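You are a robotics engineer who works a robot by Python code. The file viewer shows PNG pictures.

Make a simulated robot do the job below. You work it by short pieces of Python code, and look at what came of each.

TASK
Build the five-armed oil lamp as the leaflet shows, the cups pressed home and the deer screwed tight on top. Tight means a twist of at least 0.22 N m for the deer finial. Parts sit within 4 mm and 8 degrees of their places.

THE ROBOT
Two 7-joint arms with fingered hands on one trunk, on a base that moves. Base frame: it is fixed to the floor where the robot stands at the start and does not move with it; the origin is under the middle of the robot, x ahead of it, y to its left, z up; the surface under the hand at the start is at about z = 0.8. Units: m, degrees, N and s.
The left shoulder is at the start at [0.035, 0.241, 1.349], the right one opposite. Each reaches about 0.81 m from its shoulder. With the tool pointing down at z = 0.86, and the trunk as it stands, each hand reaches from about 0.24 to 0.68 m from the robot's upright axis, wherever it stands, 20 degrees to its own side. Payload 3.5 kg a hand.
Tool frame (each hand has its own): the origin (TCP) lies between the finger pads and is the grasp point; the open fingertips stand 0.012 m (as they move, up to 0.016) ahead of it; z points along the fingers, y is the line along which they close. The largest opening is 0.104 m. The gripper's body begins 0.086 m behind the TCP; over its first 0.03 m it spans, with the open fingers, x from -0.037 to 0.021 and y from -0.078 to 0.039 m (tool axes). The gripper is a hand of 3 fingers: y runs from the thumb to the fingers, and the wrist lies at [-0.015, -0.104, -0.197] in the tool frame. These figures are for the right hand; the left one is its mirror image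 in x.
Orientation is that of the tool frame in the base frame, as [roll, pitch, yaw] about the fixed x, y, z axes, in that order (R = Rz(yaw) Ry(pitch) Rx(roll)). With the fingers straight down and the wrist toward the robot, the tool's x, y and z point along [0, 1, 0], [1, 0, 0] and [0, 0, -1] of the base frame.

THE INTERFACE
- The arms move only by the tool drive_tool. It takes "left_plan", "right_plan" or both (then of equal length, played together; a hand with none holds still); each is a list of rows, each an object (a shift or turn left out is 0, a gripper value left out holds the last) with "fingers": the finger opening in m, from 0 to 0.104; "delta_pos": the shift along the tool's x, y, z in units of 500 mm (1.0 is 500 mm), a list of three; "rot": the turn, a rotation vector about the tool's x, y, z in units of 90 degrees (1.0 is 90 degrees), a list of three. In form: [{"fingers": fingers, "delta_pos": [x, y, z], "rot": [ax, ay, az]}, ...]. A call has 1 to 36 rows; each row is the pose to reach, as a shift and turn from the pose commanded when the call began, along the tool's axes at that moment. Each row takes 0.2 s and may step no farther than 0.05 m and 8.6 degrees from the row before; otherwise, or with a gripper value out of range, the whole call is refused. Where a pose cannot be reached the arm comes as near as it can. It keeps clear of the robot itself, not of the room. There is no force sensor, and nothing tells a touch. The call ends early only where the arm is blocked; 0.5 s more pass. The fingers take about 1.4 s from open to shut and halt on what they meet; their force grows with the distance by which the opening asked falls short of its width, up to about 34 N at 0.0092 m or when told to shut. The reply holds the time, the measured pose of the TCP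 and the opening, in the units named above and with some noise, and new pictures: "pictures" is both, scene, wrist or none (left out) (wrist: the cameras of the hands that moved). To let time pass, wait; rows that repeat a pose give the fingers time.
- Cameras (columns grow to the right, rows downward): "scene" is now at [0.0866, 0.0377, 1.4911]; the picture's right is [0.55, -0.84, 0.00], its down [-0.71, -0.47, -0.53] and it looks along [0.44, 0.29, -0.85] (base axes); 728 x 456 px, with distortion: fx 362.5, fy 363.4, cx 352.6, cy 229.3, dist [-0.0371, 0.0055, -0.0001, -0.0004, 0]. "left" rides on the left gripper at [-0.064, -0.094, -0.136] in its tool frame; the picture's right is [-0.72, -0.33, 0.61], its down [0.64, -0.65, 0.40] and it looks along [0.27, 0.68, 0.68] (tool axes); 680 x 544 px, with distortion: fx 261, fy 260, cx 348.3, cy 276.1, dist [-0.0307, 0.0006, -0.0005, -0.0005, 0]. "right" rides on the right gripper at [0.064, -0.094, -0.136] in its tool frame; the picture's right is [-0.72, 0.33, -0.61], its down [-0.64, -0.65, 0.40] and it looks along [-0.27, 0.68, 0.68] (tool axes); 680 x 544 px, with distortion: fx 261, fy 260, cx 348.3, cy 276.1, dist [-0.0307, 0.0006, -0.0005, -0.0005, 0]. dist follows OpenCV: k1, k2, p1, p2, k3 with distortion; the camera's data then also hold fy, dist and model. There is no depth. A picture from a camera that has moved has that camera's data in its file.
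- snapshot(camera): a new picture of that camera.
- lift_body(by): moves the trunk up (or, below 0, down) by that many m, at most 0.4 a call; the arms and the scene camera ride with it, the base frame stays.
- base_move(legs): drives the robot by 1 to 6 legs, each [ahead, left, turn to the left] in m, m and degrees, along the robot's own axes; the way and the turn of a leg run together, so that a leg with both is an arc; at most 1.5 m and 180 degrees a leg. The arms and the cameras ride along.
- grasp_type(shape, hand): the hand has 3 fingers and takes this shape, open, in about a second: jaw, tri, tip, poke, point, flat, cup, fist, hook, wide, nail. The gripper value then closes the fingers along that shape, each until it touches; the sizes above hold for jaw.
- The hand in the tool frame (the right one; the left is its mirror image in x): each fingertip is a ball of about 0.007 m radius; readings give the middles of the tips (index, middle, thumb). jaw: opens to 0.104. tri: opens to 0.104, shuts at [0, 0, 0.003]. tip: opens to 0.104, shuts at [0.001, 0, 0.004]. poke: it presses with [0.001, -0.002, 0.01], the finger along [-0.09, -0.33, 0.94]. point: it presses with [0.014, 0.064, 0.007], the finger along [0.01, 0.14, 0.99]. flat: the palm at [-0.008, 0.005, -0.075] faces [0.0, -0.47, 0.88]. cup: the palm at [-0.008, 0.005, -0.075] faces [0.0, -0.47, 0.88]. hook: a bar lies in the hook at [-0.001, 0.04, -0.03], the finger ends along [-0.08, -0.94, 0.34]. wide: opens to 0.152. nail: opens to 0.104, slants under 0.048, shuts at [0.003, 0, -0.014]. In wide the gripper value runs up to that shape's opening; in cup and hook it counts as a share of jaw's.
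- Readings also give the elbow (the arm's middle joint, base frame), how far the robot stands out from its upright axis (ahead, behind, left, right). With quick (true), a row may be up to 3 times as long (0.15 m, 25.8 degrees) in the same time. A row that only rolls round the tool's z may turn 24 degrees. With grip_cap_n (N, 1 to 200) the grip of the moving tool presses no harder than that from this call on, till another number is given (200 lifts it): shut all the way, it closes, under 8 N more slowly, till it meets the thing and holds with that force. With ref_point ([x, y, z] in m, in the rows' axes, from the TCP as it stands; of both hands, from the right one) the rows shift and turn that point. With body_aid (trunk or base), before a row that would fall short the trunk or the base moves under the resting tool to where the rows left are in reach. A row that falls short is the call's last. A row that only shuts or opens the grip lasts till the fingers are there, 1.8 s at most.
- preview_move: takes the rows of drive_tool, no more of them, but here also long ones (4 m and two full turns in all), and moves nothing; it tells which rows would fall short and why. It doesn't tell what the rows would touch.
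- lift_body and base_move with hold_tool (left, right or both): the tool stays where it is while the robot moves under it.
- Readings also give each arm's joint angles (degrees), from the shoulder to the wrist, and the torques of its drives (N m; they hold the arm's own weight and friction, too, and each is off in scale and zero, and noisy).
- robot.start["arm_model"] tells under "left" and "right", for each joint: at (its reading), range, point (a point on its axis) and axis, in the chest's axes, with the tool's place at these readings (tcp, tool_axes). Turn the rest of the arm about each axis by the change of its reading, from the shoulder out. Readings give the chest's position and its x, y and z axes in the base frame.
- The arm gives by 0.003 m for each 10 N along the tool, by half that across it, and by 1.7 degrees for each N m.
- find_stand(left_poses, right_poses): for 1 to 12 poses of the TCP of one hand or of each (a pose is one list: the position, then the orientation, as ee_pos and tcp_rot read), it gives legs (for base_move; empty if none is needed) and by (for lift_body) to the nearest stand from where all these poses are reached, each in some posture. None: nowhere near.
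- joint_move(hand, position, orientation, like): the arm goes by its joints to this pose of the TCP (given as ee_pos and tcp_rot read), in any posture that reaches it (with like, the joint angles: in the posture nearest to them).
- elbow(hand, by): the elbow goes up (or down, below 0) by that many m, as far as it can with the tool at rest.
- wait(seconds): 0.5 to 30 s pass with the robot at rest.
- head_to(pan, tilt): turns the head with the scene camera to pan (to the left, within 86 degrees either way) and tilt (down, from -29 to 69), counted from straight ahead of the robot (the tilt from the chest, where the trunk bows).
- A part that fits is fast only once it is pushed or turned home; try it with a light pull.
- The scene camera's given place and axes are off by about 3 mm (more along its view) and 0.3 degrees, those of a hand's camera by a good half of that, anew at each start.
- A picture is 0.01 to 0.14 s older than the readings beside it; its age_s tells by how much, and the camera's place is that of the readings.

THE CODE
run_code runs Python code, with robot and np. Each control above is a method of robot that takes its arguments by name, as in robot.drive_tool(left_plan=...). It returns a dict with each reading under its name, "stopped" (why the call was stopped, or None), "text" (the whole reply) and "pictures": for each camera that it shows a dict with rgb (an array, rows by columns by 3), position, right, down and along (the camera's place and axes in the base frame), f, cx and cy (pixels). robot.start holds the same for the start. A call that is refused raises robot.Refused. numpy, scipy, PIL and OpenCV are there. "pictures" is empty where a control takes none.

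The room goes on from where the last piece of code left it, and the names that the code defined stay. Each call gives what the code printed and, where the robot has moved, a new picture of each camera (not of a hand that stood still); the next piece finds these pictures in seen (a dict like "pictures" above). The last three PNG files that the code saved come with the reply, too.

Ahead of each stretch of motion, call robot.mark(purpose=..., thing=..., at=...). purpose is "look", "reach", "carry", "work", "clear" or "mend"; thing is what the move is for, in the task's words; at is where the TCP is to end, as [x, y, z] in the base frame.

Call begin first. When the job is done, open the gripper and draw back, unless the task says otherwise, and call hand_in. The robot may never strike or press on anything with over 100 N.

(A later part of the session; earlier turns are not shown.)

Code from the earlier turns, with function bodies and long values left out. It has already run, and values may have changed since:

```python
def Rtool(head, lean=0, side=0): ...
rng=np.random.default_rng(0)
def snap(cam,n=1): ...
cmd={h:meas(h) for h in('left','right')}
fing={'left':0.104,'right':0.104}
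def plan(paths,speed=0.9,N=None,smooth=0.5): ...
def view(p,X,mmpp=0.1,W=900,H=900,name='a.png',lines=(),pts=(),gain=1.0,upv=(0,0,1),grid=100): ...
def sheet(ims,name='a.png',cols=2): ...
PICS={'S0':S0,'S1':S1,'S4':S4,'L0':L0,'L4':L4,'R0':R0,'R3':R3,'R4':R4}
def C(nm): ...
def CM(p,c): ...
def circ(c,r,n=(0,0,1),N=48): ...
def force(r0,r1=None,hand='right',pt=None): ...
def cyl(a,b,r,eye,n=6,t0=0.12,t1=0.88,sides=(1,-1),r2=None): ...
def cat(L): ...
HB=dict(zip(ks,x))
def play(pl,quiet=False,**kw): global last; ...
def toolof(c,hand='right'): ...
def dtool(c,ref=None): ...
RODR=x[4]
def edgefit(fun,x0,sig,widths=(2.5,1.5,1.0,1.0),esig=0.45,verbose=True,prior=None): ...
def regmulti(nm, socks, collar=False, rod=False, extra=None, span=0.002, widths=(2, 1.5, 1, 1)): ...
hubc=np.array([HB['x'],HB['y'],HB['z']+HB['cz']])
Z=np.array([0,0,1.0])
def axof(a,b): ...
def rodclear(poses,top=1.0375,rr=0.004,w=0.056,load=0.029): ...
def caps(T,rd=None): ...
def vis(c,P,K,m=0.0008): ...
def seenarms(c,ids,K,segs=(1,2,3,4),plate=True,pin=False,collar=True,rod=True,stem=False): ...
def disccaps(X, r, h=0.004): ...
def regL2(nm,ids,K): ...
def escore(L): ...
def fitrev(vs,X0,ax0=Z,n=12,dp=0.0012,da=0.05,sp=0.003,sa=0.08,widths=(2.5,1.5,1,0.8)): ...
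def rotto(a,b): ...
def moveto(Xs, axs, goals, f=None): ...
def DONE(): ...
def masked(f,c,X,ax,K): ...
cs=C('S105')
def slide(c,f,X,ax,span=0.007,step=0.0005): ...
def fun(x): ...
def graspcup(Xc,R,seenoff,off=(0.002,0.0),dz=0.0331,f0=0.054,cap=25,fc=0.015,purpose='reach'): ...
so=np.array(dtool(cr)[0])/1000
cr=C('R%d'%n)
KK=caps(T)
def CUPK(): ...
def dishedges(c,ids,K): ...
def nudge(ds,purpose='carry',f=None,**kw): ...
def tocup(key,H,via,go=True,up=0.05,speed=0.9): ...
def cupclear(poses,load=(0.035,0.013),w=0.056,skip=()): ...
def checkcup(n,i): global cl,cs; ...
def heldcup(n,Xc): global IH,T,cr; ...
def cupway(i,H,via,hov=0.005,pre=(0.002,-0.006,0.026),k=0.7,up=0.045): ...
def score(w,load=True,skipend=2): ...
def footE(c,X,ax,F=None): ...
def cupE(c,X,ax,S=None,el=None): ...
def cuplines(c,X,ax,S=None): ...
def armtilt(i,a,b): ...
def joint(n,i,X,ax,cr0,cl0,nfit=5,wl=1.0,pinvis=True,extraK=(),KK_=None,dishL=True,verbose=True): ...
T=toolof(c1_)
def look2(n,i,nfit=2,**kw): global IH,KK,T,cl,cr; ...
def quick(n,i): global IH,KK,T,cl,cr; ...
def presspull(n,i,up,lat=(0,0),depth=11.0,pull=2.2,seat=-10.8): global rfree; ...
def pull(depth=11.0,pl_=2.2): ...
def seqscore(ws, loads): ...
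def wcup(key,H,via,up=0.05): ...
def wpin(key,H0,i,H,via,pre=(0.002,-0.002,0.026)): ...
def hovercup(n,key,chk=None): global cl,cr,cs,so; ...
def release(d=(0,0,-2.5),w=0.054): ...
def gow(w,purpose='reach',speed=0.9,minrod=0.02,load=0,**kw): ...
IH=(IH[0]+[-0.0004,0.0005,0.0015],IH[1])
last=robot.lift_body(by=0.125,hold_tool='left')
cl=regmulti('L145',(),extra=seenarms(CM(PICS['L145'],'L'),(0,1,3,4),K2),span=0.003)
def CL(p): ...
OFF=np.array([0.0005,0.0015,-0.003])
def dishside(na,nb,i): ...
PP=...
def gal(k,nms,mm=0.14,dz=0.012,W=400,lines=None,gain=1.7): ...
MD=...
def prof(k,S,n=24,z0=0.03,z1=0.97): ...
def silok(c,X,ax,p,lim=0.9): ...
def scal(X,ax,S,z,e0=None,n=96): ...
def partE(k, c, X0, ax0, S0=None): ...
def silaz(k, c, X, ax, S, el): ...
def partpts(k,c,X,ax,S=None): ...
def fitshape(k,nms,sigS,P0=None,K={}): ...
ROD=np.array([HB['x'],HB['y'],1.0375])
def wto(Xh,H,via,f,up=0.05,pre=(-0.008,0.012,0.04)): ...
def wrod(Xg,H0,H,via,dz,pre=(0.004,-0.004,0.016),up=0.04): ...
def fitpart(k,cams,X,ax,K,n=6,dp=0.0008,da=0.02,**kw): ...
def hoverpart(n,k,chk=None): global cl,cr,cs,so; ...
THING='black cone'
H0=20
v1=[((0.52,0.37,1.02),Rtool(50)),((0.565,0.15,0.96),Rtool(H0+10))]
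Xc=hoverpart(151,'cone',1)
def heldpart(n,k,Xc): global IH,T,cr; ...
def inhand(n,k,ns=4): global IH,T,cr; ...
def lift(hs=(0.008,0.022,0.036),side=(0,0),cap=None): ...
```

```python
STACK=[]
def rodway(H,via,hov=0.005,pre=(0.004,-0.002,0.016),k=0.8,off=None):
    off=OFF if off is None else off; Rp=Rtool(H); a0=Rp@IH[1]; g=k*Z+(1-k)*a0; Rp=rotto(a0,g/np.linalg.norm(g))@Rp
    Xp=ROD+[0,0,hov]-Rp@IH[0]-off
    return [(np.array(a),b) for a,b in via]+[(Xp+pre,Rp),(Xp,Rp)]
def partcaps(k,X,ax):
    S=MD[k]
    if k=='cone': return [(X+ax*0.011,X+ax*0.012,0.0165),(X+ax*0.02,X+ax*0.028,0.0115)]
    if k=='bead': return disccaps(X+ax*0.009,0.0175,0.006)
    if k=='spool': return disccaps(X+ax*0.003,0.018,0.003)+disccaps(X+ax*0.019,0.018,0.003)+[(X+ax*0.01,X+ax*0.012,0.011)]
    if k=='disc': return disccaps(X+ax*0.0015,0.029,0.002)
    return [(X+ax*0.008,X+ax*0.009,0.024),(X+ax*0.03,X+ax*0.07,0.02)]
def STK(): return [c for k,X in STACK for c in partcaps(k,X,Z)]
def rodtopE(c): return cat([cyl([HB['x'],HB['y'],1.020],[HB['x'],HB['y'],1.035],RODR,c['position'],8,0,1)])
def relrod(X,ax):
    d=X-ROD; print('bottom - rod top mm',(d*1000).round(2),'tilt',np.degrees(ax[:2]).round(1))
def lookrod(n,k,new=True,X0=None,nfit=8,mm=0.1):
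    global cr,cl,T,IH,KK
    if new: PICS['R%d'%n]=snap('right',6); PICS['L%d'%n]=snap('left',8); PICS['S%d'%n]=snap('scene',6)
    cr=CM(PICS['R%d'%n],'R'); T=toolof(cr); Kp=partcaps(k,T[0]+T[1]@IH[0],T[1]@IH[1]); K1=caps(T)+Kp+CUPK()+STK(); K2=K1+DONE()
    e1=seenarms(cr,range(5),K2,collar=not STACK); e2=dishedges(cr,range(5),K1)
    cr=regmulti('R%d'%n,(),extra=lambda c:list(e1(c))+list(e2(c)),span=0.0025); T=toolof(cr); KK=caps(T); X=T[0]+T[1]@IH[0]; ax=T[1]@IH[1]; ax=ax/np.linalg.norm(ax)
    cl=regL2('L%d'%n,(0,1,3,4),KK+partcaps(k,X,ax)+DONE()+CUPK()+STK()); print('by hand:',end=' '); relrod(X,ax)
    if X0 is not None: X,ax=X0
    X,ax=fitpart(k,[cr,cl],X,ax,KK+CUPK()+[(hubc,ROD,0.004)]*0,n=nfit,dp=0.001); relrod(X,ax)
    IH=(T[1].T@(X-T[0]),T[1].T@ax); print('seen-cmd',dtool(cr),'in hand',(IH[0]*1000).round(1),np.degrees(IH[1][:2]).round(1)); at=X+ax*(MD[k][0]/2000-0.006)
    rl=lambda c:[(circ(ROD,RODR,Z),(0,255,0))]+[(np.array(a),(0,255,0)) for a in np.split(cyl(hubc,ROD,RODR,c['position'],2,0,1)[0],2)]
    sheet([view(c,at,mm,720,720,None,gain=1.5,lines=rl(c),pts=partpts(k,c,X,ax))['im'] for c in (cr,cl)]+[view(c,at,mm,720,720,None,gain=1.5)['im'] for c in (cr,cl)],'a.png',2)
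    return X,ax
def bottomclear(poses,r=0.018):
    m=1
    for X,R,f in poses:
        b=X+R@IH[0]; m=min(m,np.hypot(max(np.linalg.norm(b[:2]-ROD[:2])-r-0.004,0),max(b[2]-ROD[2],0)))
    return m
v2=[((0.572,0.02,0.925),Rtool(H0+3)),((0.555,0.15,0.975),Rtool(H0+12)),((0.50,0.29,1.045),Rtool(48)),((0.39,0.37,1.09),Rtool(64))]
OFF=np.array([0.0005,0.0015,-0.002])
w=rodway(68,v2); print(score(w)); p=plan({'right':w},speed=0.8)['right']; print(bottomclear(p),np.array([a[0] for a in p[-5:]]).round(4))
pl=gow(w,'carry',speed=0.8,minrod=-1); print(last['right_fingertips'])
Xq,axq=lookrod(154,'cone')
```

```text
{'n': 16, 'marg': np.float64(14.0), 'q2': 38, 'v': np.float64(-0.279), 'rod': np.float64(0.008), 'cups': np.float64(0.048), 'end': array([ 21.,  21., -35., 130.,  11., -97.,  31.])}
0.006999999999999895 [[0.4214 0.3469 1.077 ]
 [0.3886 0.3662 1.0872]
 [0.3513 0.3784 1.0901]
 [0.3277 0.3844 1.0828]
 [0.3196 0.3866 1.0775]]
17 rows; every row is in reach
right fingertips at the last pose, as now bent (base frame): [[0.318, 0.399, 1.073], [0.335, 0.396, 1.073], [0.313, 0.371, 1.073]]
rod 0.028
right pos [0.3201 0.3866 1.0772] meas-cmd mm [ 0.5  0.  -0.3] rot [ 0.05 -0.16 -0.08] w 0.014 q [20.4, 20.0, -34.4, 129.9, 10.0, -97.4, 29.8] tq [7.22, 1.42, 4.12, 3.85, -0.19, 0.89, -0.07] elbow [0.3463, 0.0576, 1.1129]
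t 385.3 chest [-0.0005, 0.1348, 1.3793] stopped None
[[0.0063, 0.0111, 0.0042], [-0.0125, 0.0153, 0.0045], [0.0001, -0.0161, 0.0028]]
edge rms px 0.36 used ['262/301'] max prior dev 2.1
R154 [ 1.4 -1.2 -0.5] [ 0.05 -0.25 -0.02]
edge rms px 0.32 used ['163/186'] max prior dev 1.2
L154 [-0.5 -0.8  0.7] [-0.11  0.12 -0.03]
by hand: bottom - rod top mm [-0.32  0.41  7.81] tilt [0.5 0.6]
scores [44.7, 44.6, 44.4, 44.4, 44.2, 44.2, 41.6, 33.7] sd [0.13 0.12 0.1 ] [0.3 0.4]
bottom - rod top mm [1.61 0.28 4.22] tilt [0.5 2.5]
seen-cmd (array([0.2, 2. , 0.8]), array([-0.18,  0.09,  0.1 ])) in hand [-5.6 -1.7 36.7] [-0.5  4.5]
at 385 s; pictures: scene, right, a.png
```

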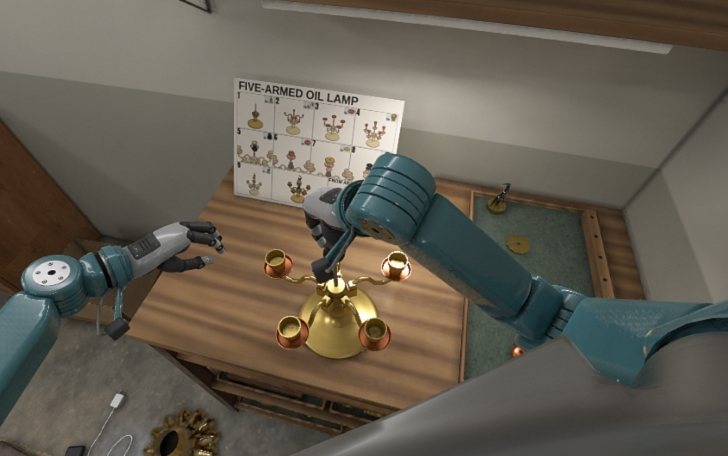

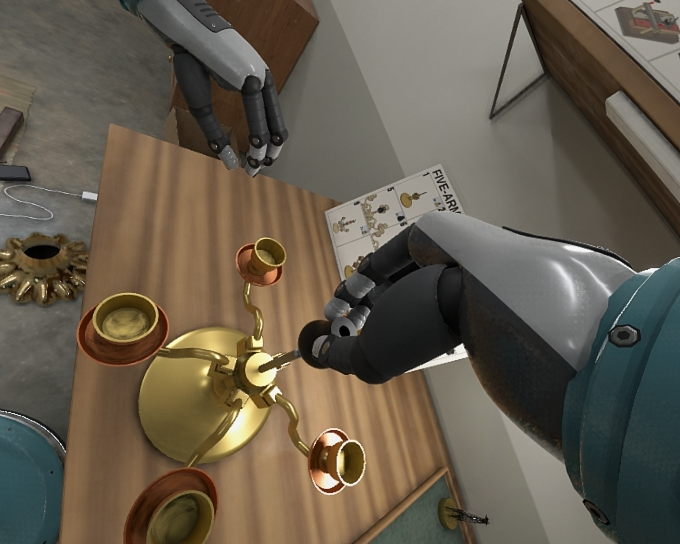

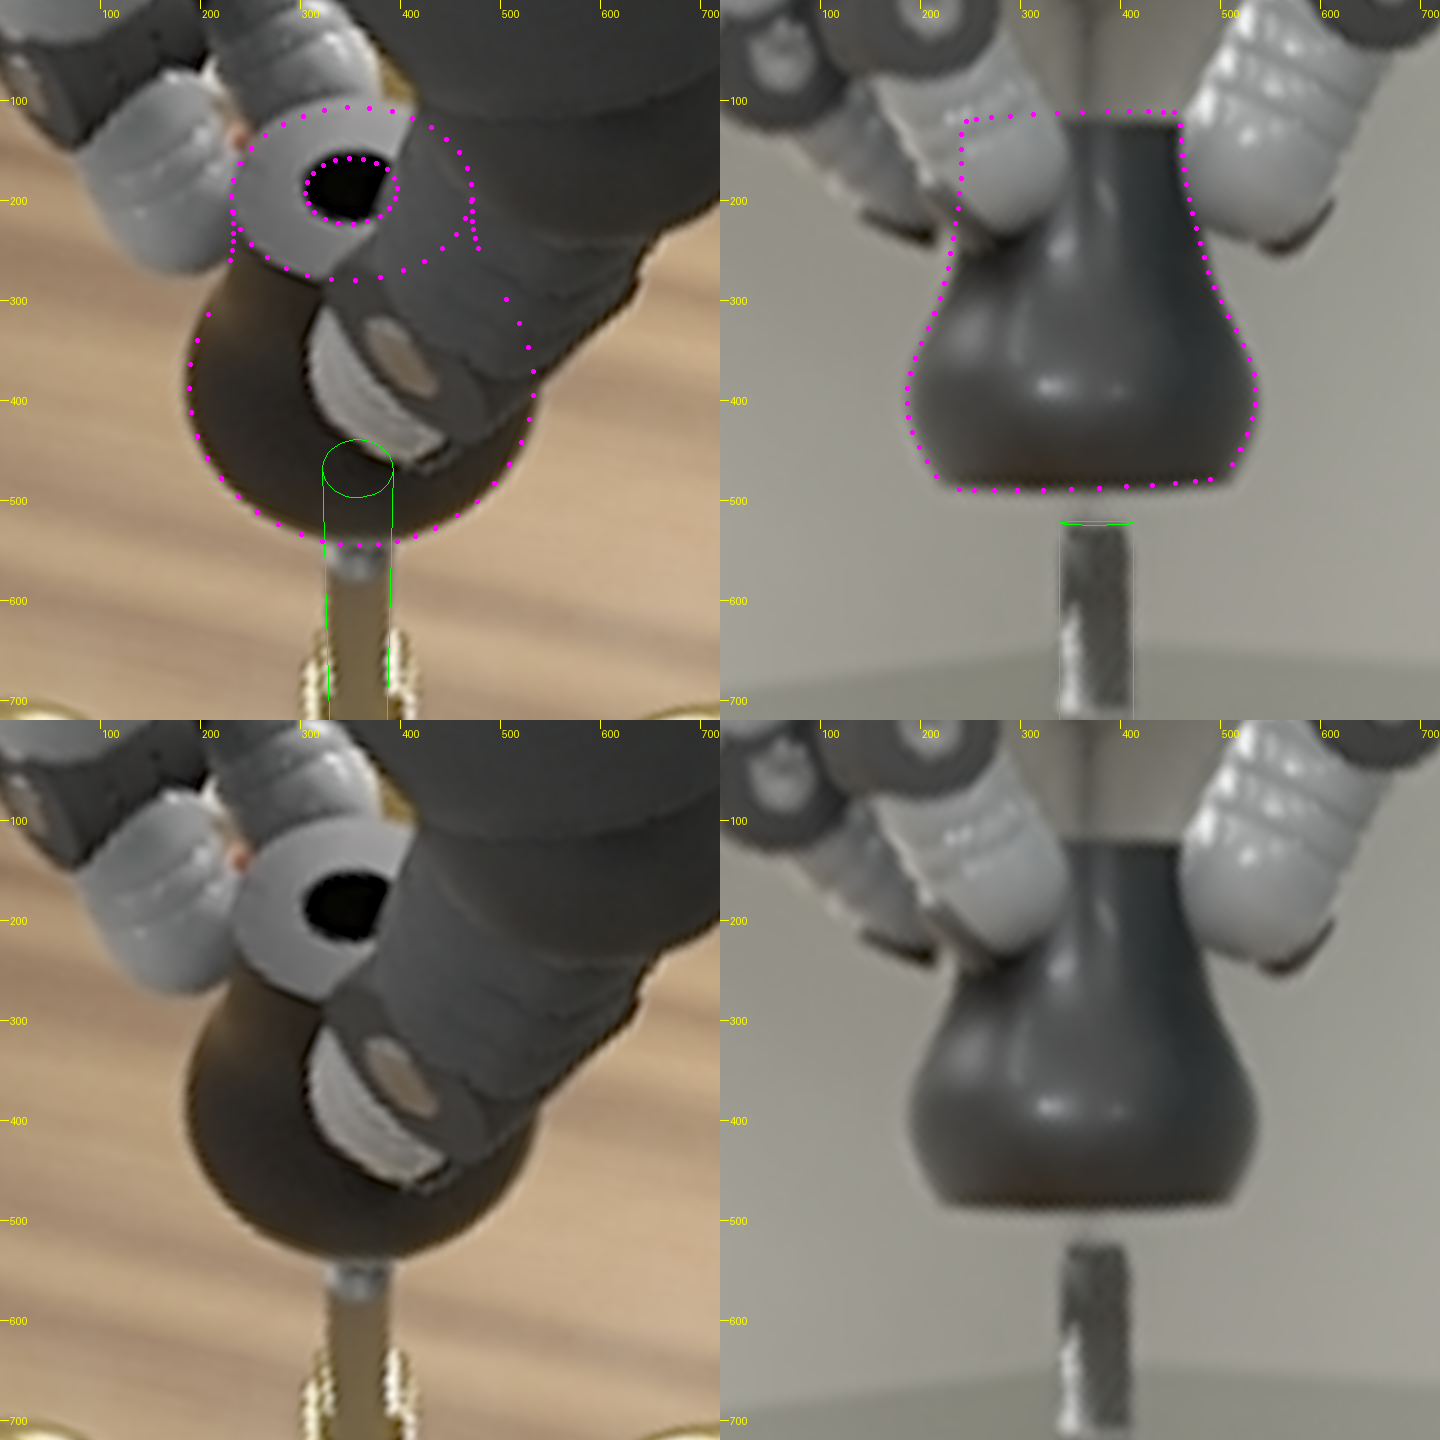

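```python
def refit(k,X,ax,sigS,cams=None,K=None,n=4):
    cams=[cr,cl] if cams is None else cams; K=KK if K is None else K; S0=MD[k].copy(); ns=len(S0); fs=[]
    for c in cams:
        f=partE(k,c,X,ax); ok=vis(c,f(c,X,ax)[0],K); fs.append((f,ok))
    a0=ax[:2]/ax[2]; fun=lambda x:[(c,*(a[ok] for a in f(c,X+x[:3],axof(*(a0+x[3:5])),x[5:]))) for c,(f,ok) in zip(cams,fs)]; res=[]
    for j in range(n):
        x0=np.r_[np.zeros(5),S0]; xp=x0.copy()
        if j: x0[:3]=rng.normal(0,0.0004,3); x0[3:5]=rng.normal(0,0.02,2)
        x,sd=edgefit(fun,x0,np.r_[[0.002]*3,[0.06]*2,sigS],widths=(1.5,1,0.8),prior=xp,verbose=False); res.append((escore(fun(x)),x))
    res.sort(key=lambda t:-t[0])
    for s,x in res: print(round(s,1),x[5:].round(2),end=' '); relrod(X+x[:3],axof(*(a0+x[3:5])))
    x=res[0][1]; return X+x[:3],axof(*(a0+x[3:5])),x[5:]
Xr,axr,Sr=refit('cone',Xq,axq,[1.0,0.1,0.6]+[0.4]*6+[0.2])
sheet([view(c,Xr+axr*0.012,0.07,800,800,None,gain=1.5,pts=partpts('cone',c,Xr,axr,Sr)+[Xr,ROD])['im'] for c in(cr,cl)],'a.png',2)
```

```text
46.5 [37.45  4.19 13.85 16.68 17.5  15.82 13.44 12.06 11.19 10.97] bottom - rod top mm [1.76 0.43 4.17] tilt [-0.8  1.6]
46.5 [37.52  4.19 13.86 16.68 17.53 15.86 13.43 12.11 11.2  10.96] bottom - rod top mm [1.78 0.45 4.19] tilt [-0.9  1.5]
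46.5 [37.55  4.19 13.81 16.67 17.49 15.88 13.45 12.11 11.18 10.98] bottom - rod top mm [1.78 0.46 4.17] tilt [-0.9  1.5]
44.7 [35.69  4.18 13.83 16.53 17.53 16.12 13.77 12.22 11.18 10.92] bottom - rod top mm [1.74 0.48 4.09] tilt [-0.6  1.1]
at 385 s; pictures: a.png
```

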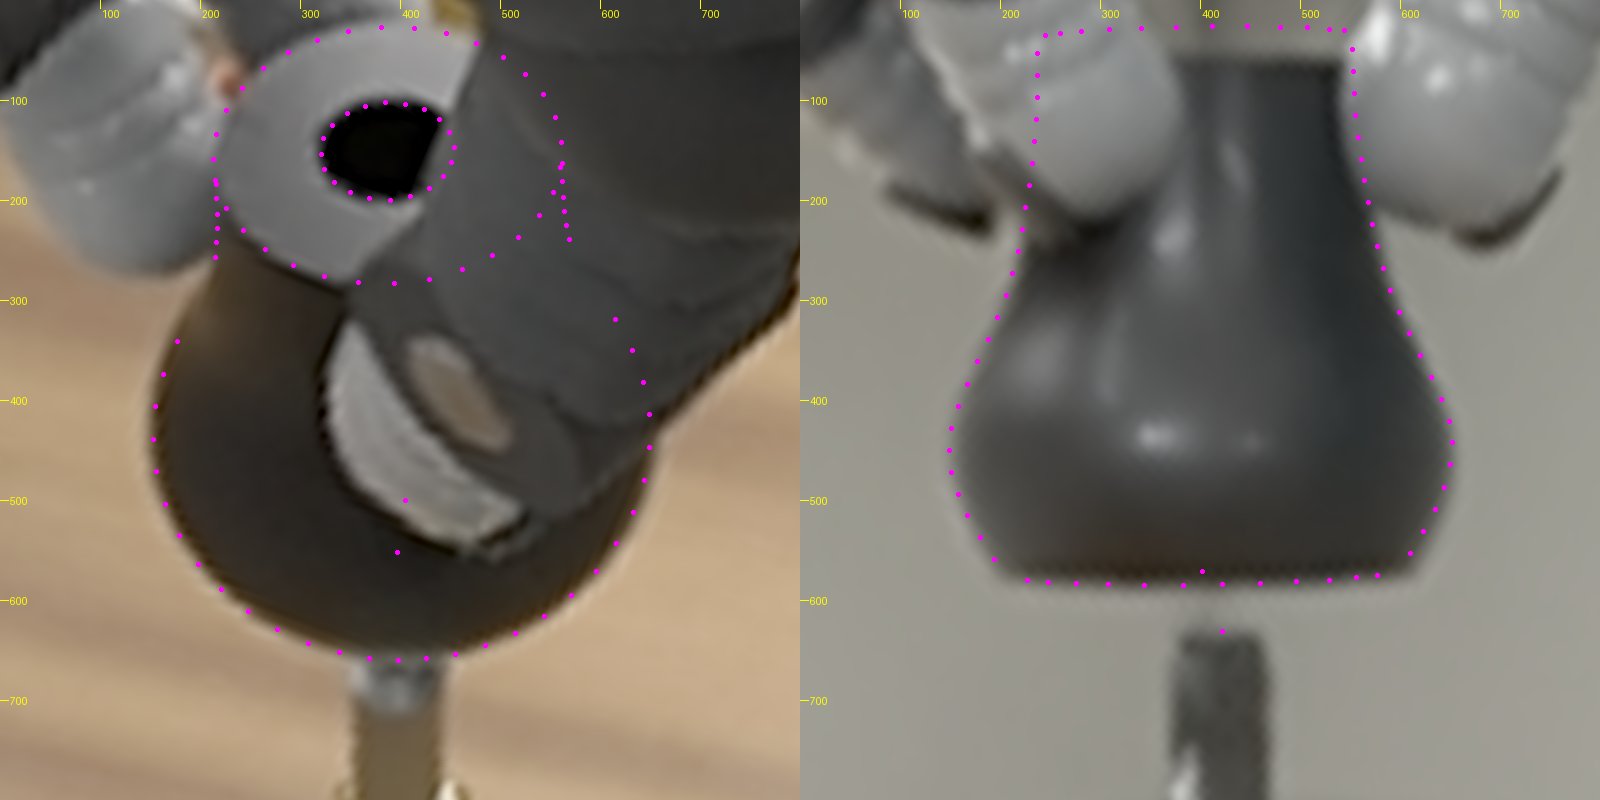

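```python
def downrod(X,ax,hs,k=0.9,bias=(0,0,0),purpose='carry',f=None,**kw):
    am=Z*k+ax*(1-k)
    pl=moveto(X,ax,[(ROD+[0,0,h/1000]+np.array(bias)/1000,am) for h in hs],f)
    robot.mark(purpose=purpose,thing=THING,at=pl['right'][-1][0].tolist())
    r0=last; play(pl,**kw); print('force',force(r0)[0],last['right_fingertips'])
MD['cone']=np.array([36.0,4.19,13.85,16.6,17.52,16.05,13.7,12.2,11.18,10.93])
Xq=ROD+[0.0018,0.0004,0.0042]; axq=axof(*np.radians([-0.6,1.6])); T=toolof(cr); IH=(T[1].T@(Xq-T[0]),T[1].T@axq)
rfree=last
downrod(Xq,axq,[3,1.2,-0.8,-2.8])
Xq,axq=lookrod(155,'cone')
```

```text
right pos [0.3175 0.3853 1.0694] meas-cmd mm [-0.7  0.  -1.2] rot [-0.22  0.33  0.03] w 0.0143 q [18.1, 20.8, -34.0, 130.0, 9.7, -94.1, 30.3] tq [7.0, 1.38, 3.59, 3.67, -0.3, 0.93, -0.07] elbow [0.3417, 0.0443, 1.1101]
t 386.4 chest [-0.0004, 0.1346, 1.3793] stopped None
force [-0.4369 -0.8958  1.0443] [[0.0063, 0.0111, 0.0042], [-0.011, 0.0143, 0.0039], [0.0001, -0.0161, 0.0028]]
edge rms px 0.36 used ['253/298'] max prior dev 2.4
R155 [ 0.3 -0.2 -0.1] [ 0.09 -0.29  0.01]
edge rms px 0.33 used ['162/186'] max prior dev 1.2
L155 [-0.4 -0.8  0.7] [-0.08  0.11 -0.  ]
by hand: bottom - rod top mm [-0.43 -0.08 -4.28] tilt [0.3 0.3]
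scores [45.4, 45.3, 45.3, 45.3, 45.3, 45.3, 45.3, 43.8] sd [0.13 0.13 0.1 ] [0.3 0.4]
bottom - rod top mm [-0.42  0.13 -4.69] tilt [ 1.4 -0.4]
seen-cmd (array([ 0. ,  2. , -0.6]), array([-0.31,  0.44,  0.09])) in hand [-5.6 -1.3 37.1] [-1.1  3.1]
at 386 s; pictures: scene, right, a.png
```

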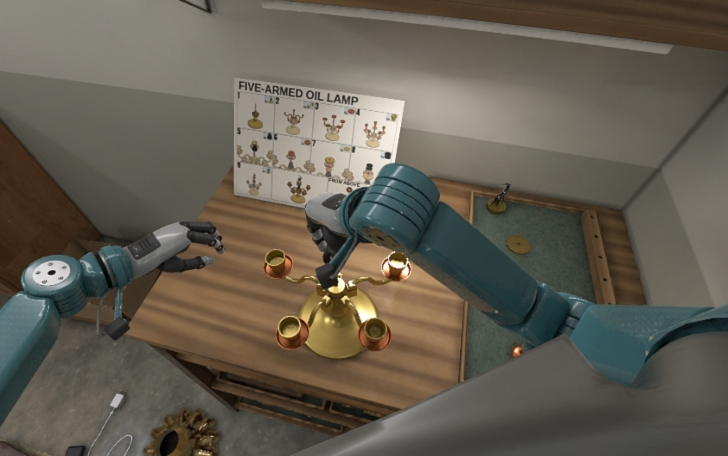

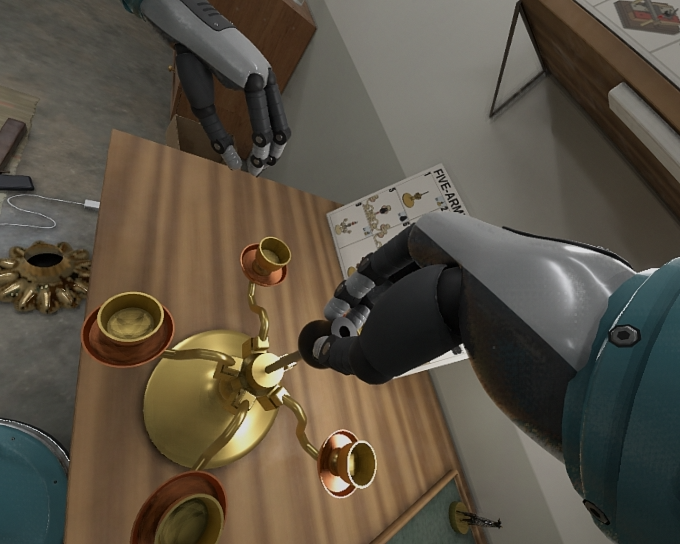

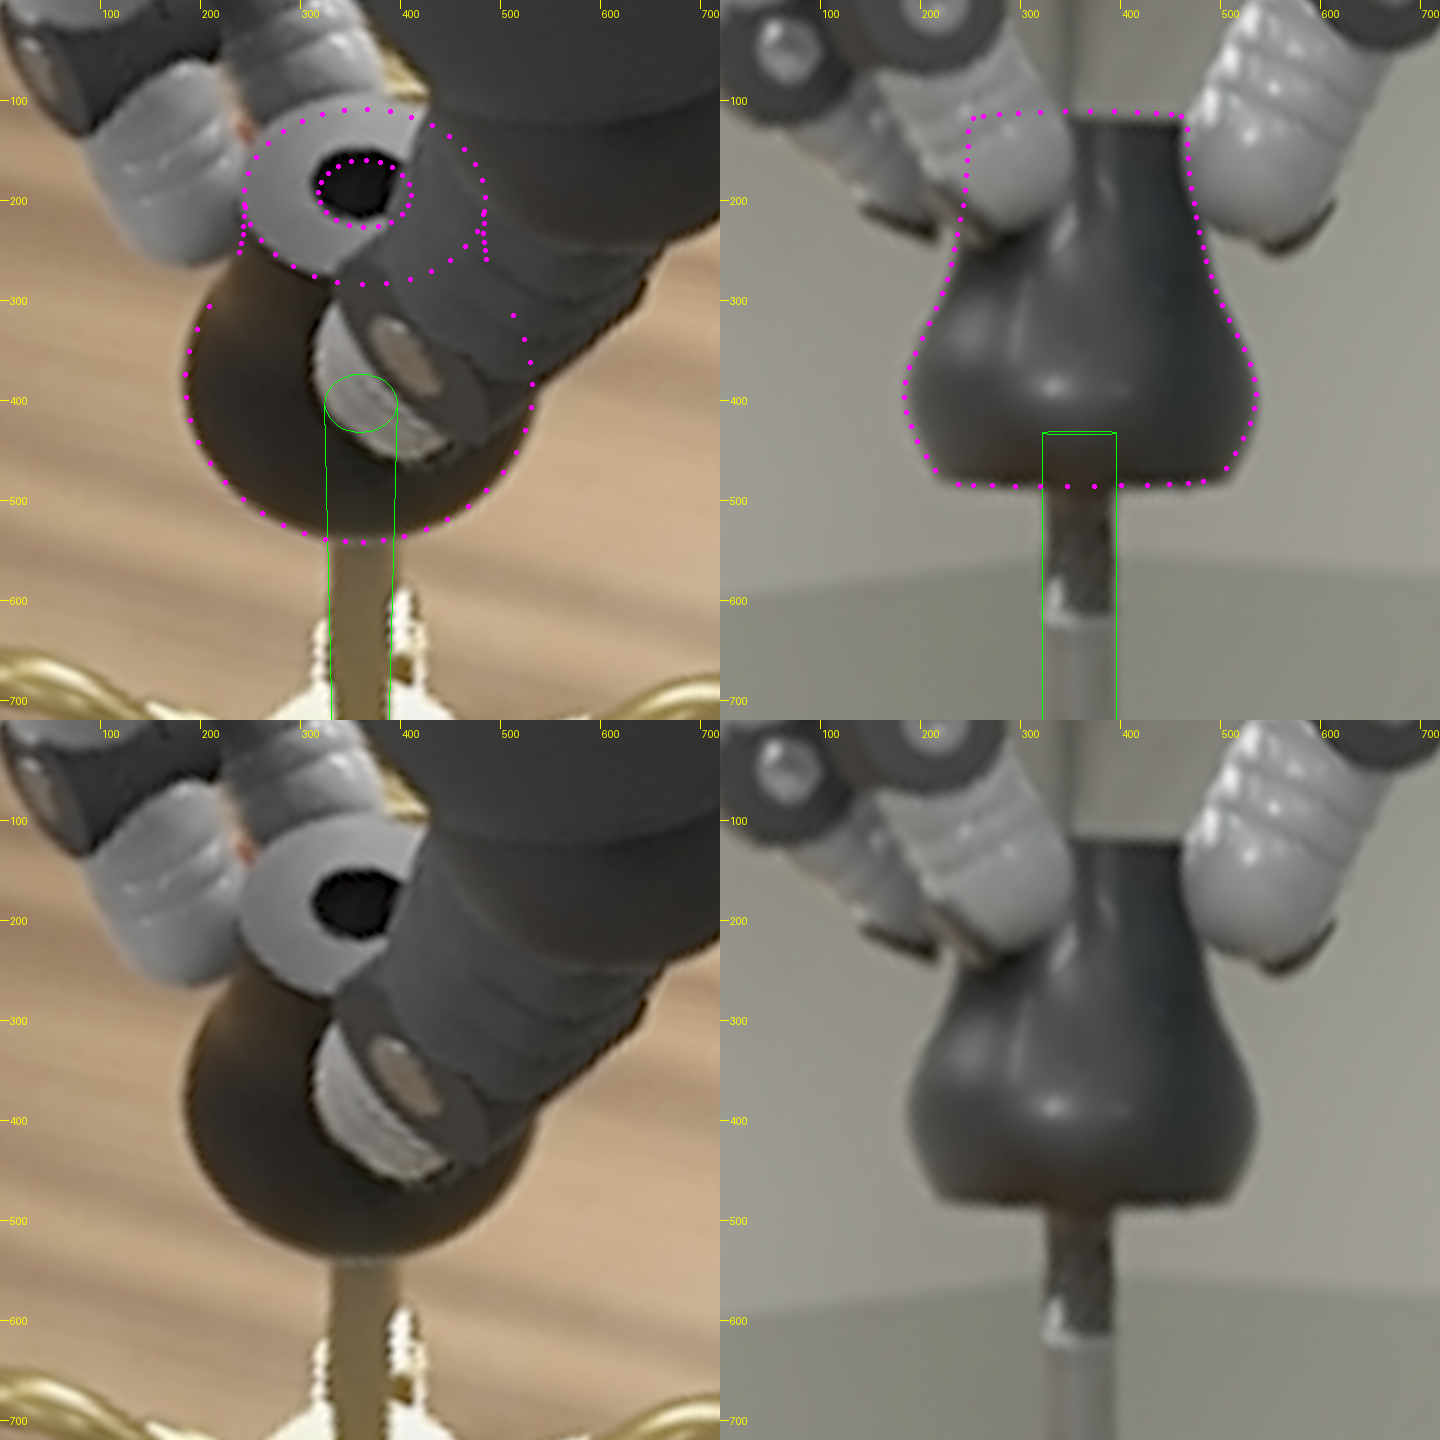

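```python
r1=last
axq=axof(*np.radians([0.8,0.2])); Xq=ROD+[-0.0002,0.0001,-0.0047]
downrod(Xq,axq,[-9,-17,-27,-38,-48],k=0.5)
F=force(r1)[0]; print(F)
if np.linalg.norm(F)<4.5:
    nudge([(0,0,-9),(0,0,-20),(0,0,-30),(0,0,-36),(0,0,-38)])
Xq,axq=lookrod(156,'cone')
```

```text
right pos [0.3173 0.384  1.0248] meas-cmd mm [-0.8 -1.1 -2.4] rot [-0.06  0.31 -0.07] w 0.0143 q [13.0, 22.3, -35.6, 125.6, 6.0, -84.5, 30.7] tq [6.22, 1.58, 3.59, 4.22, -0.27, 0.89, -0.03] elbow [0.3352, 0.0187, 1.1042]
t 387.8 chest [-0.0004, 0.1347, 1.3793] stopped None
force [ 0.404   0.9844 -1.1936] [[0.0063, 0.0111, 0.0042], [-0.011, 0.0143, 0.0039], [0.0001, -0.0161, 0.0028]]
[ 0.404   0.9844 -1.1936]
right pos [0.3191 0.3856 0.987 ] meas-cmd mm [ 1.   0.5 -2.2] rot [-0.06  0.31 -0.07] w 0.0153 q [9.8, 22.7, -36.5, 120.5, 3.6, -76.8, 31.1] tq [5.86, 1.35, 3.63, 4.14, -0.29, 0.78, -0.09] elbow [0.3266, 0.0065, 1.102]
t 389.2 chest [-0.0005, 0.1347, 1.3794] stopped None
force [-0.1553  0.5866  0.0181] vs free [-0.1387  0.7785 -0.2834] [[0.0063, 0.0111, 0.0042], [-0.0123, 0.0155, 0.0041], [0.0006, -0.0178, 0.003]]
edge rms px 0.37 used ['214/260'] max prior dev 1.6
R156 [-1.3 -0.9  0.6] [-0.   -0.19  0.02]
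edge rms px 0.26 used ['141/164'] max prior dev 0.7
L156 [-0.1 -0.5  0. ] [-0.02 -0.03  0.  ]
by hand: bottom - rod top mm [  0.38  -0.32 -87.96] tilt [ 0.9 -0.6]
scores [43.6, 43.6, 43.5, 43.4, 43.4, 43.4, 43.3, 41.4] sd [0.13 0.13 0.1 ] [0.3 0.5]
bottom - rod top mm [  0.17  -0.19 -87.05] tilt [ 0.5 -0.5]
seen-cmd (array([ 0.5,  1.6, -2.6]), array([-0.2 ,  0.29,  0.09])) in hand [-5.4 -1.3 36.2] [-0.8  3. ]
at 389 s; pictures: scene, right, a.png
```

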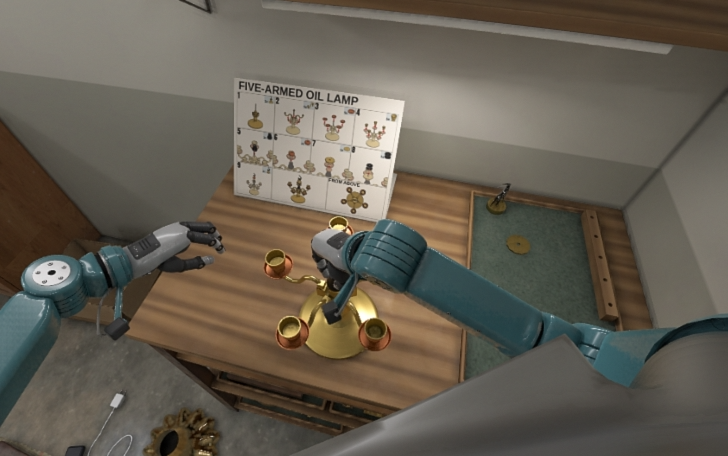

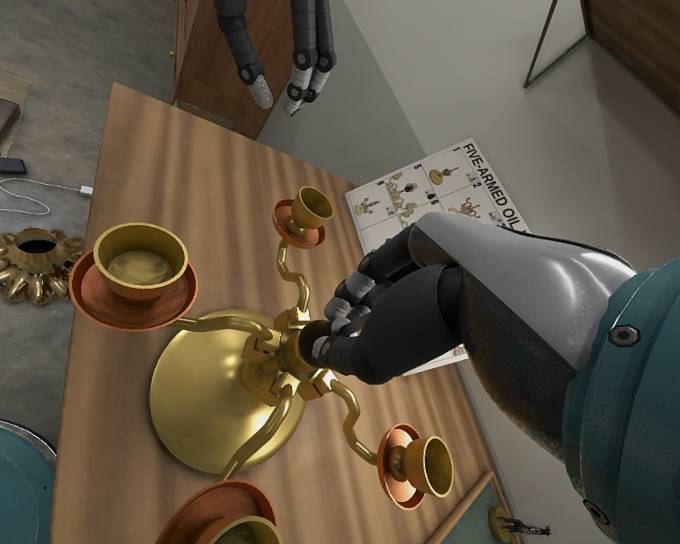

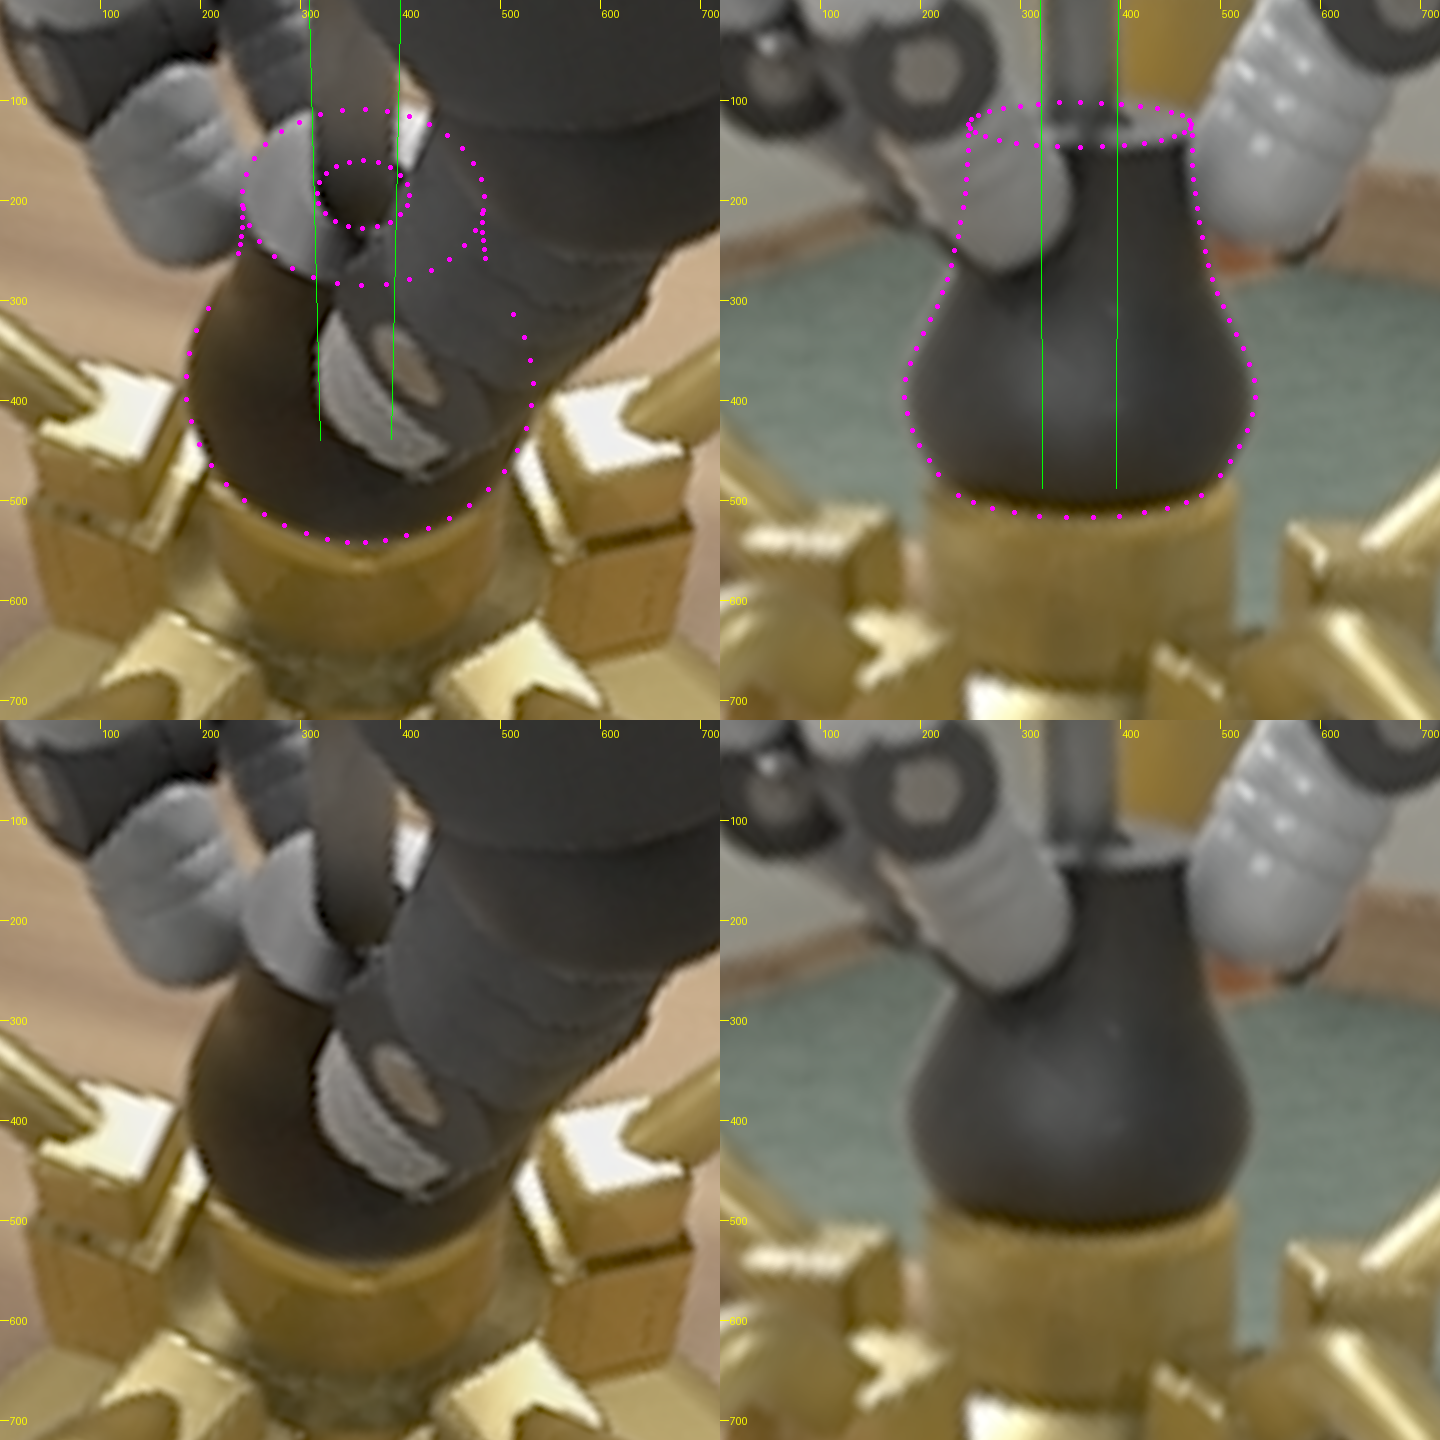

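```python
STACK=[('cone',hubc.copy())]
def wfromrod(Xh,H,via,f,up=0.035):
    X,R=cmd['right']; Rh=Rtool(H); zt=1.058
    return [(X+[0,0,max(0.012,(zt-X[2])*0.55)],R,0.052),(np.r_[X[:2]+[0.035,-0.02],max(zt,X[2]+0.022)],R,0.052)]+[(np.array(a),b,f) for a,b in via]+[(Xh+[0.004,0.012,0.04],Rh,f),(Xh,Rh,f)]
for H0 in(10,20,30):
    Xh=PP['bead']+[0,0,0.052]; Xg=PP['bead']+[0,0,0.0125]
    v1=[((0.47,0.28,1.03),Rtool(48)),((0.49,0.15,0.955),Rtool(H0+8))]
    v2=[((0.485,0.14,0.94),Rtool(H0+8)),((0.475,0.28,1.03),Rtool(48)),((0.385,0.365,1.068),Rtool(64))]
    print(H0)
    for o in seqscore([wfromrod(Xh,H0,v1,0.054),[(Xg,Rtool(H0))],wrod(Xg,H0,68,v2,0.018)],[0,0,1]): print(o)
p=plan({'right':wfromrod(Xh,20,v1,0.054)})['right']; print([round(rodclear([a],load=0,w=0.052),3) for a in p[:6]],np.array([a[0] for a in p[:6]]).round(3))
```

```text
10
{'n': 15, 'marg': 13.5, 'err': 0.0, 'q2': 39, 'v': -0.268, 'rod': 0.0, 'cups': 0.048, 'end': [-45.0, 23.0, 10.0, 118.0, -11.0, -51.0, 65.0]}
{'n': 1, 'marg': 24.9, 'err': 0.0, 'q2': 21, 'v': -0.245, 'rod': 0.275, 'cups': 1.0, 'end': [-41.0, 21.0, 7.0, 108.0, -15.0, -45.0, 66.0]}
{'n': 15, 'marg': 15.4, 'err': 0.0, 'q2': 40, 'v': -0.262, 'rod': -0.014, 'cups': 0.025, 'end': [21.0, 24.0, -36.0, 127.0, 14.0, -93.0, 33.0]}
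20
{'n': 15, 'marg': 13.5, 'err': 0.0, 'q2': 40, 'v': -0.28, 'rod': 0.0, 'cups': 0.049, 'end': [-47.0, 25.0, 12.0, 117.0, -5.0, -43.0, 54.0]}
{'n': 1, 'marg': 23.1, 'err': 0.0, 'q2': 22, 'v': -0.254, 'rod': 0.293, 'cups': 1.0, 'end': [-43.0, 22.0, 9.0, 107.0, -8.0, -37.0, 55.0]}
{'n': 15, 'marg': 15.8, 'err': 0.0, 'q2': 41, 'v': -0.274, 'rod': -0.014, 'cups': 0.025, 'end': [21.0, 24.0, -36.0, 127.0, 14.0, -93.0, 33.0]}
30
{'n': 15, 'marg': 13.5, 'err': 0.0, 'q2': 42, 'v': -0.293, 'rod': 0.0, 'cups': 0.049, 'end': [-49.0, 27.0, 13.0, 115.0, 4.0, -36.0, 43.0]}
{'n': 1, 'marg': 21.7, 'err': 0.0, 'q2': 25, 'v': -0.266, 'rod': 0.313, 'cups': 1.0, 'end': [-44.0, 25.0, 10.0, 106.0, 1.0, -31.0, 42.0]}
{'n': 15, 'marg': 16.3, 'err': 0.0, 'q2': 43, 'v': -0.287, 'rod': -0.014, 'cups': 0.025, 'end': [21.0, 24.0, -36.0, 127.0, 14.0, -93.0, 33.0]}
[np.float64(0.0), np.float64(0.003), np.float64(0.035), np.float64(0.075), np.float64(0.119), np.float64(0.158)] [[0.319 0.384 1.   ]
 [0.327 0.38  1.028]
 [0.359 0.36  1.051]
 [0.395 0.335 1.048]
 [0.43  0.309 1.039]
 [0.462 0.279 1.028]]
at 389 s; pictures: none, as the robot has not moved
```

```python
H0=22; Xh=PP['bead']+[0,0,0.052]
v1=[((0.47,0.28,1.03),Rtool(48)),((0.49,0.15,0.955),Rtool(H0+8))]
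p=plan({'right':wfromrod(Xh,H0,v1,0.054)})['right']; rc=[round(rodclear([a],load=-1,w=0.052),3) for a in p[:6]]; print(rc); assert min(rc)>0.003
release((0,0,-1.2),0.052); THING='copper bead'
pl=gow(wfromrod(Xh,H0,v1,0.054),load=-1,minrod=0.003)
Xc=hoverpart(157,'bead')
```

```text
[np.float64(0.014), np.float64(0.013), np.float64(0.035), np.float64(0.075), np.float64(0.119), np.float64(0.158)]
width 0.0512
14 rows; every row is in reach
right fingertips at the last pose, as now bent (base frame): [[0.477, 0.053, 0.857], [0.485, 0.037, 0.857], [0.418, 0.022, 0.858]]
rod 0.015
right pos [0.4497 0.0349 0.8598] meas-cmd mm [-1.  -0.9 -2. ] rot [-0.09 -0.04  0.  ] w 0.0535 q [-47.8, 25.1, 11.4, 115.6, -4.3, -40.7, 52.9] tq [-2.91, 3.89, 3.83, 3.87, -0.25, 0.51, -0.11] elbow [0.2074, -0.2182, 1.1829]
t 394.1 chest [-0.0002, 0.1355, 1.381] stopped None
scores [34.4, 34.3, 34.3, 34.3, 34.3, 34.3] sd [0.37 0.11 0.56] [0.2 0.2]
[0.4497 0.0362 0.8102] [-0.9995  0.3839  0.4642] (array([-0.7, -0.4, -2.3]), array([-0.12, -0.1 ,  0.08]))
at 394 s; pictures: scene, right, a.png
```

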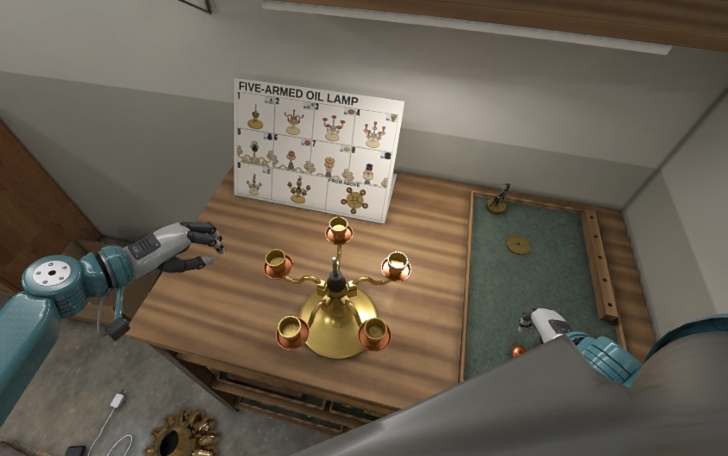

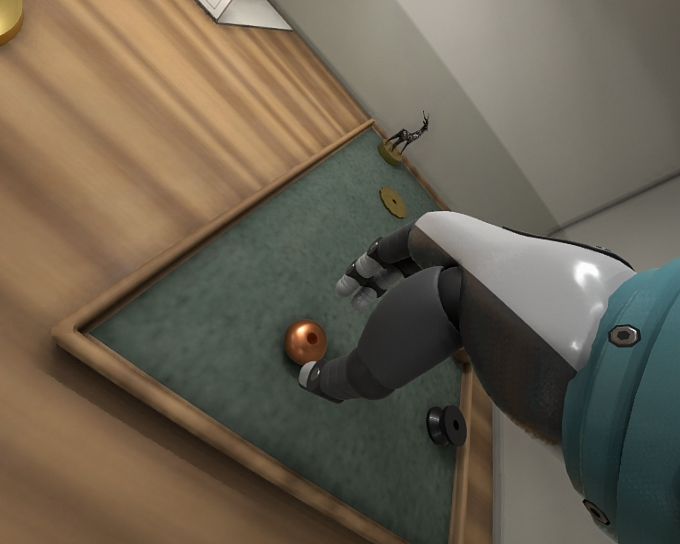

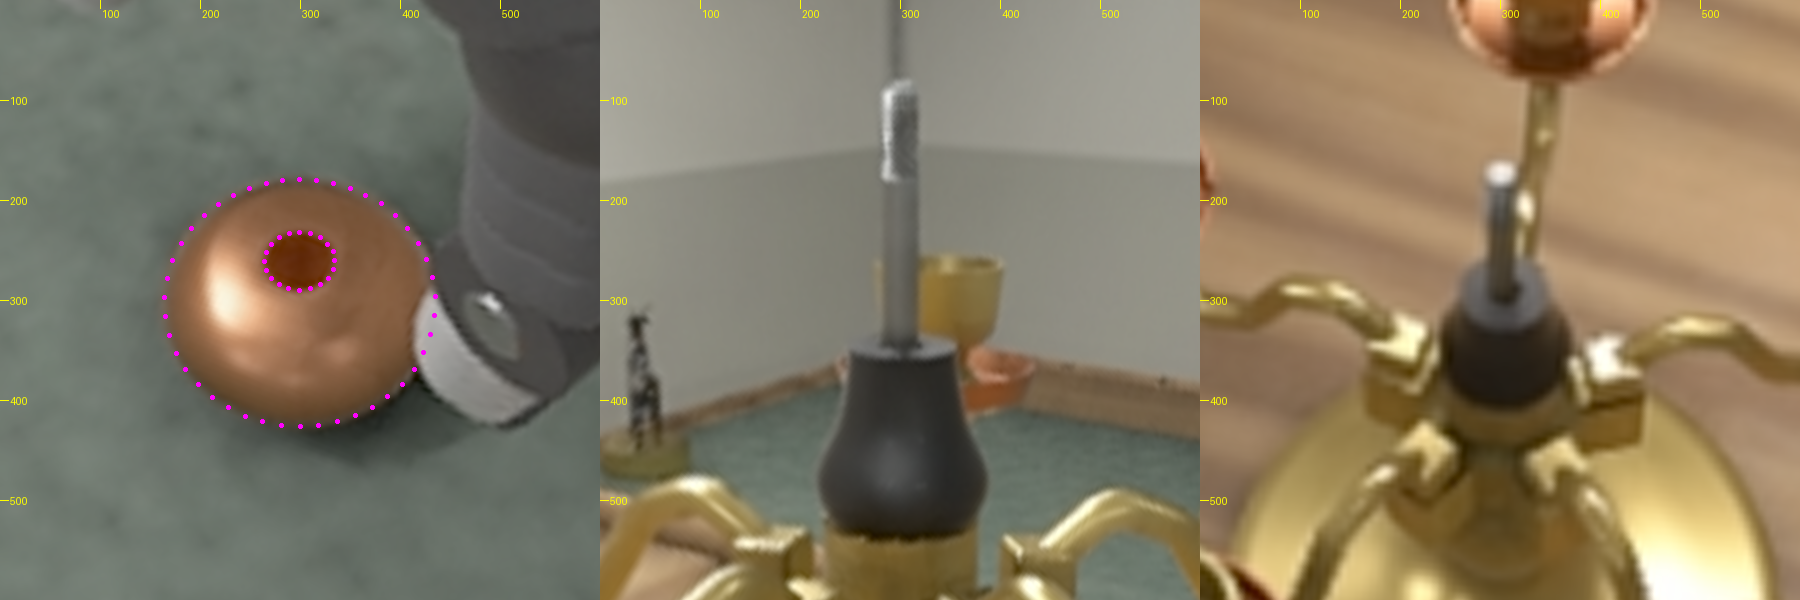

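```python
graspcup(Xc,Rtool(H0),np.array([-0.0003,0.0,-0.002]),off=(0.0022,0.0003),dz=0.0112,f0=0.052,cap=10,fc=0.015)
heldpart(158,'bead',Xc)
```

```text
right pos [0.4501 0.0386 0.8218] meas-cmd mm [ 0.6  0.2 -1.6] rot [-0.19 -0.07 -0.  ] w 0.0284 q [-43.0, 22.4, 9.0, 107.0, -7.4, -36.0, 52.4] tq [-3.05, 3.9, 3.74, 3.36, -0.17, 0.58, -0.09] elbow [0.2029, -0.199, 1.1626]
t 396.4 chest [-0.0001, 0.1355, 1.381] stopped None
[[0.0059, 0.0197, 0.004], [-0.0111, 0.0211, 0.0041], [-0.0003, -0.0226, 0.0025]] [-0.9455 -1.0291  2.7421]
(array([ 0.6,  0.9, -0.4]), array([-0.18, -0.19,  0.01]))
scores [30.2, 30.2, 30.2, 30.1, 30.1, 30.1, 30.1, 30.1] sd [0.96 0.29 1.08] [1.  1.2]
[0.4507 0.0366 0.8097] [ 1.0327  0.329  -0.5439] [-0.4759 -1.466 ]
in hand [-2.7 -0.4 13.3] [-1.4 -0.9]
at 396 s; pictures: scene, right, a.png
```

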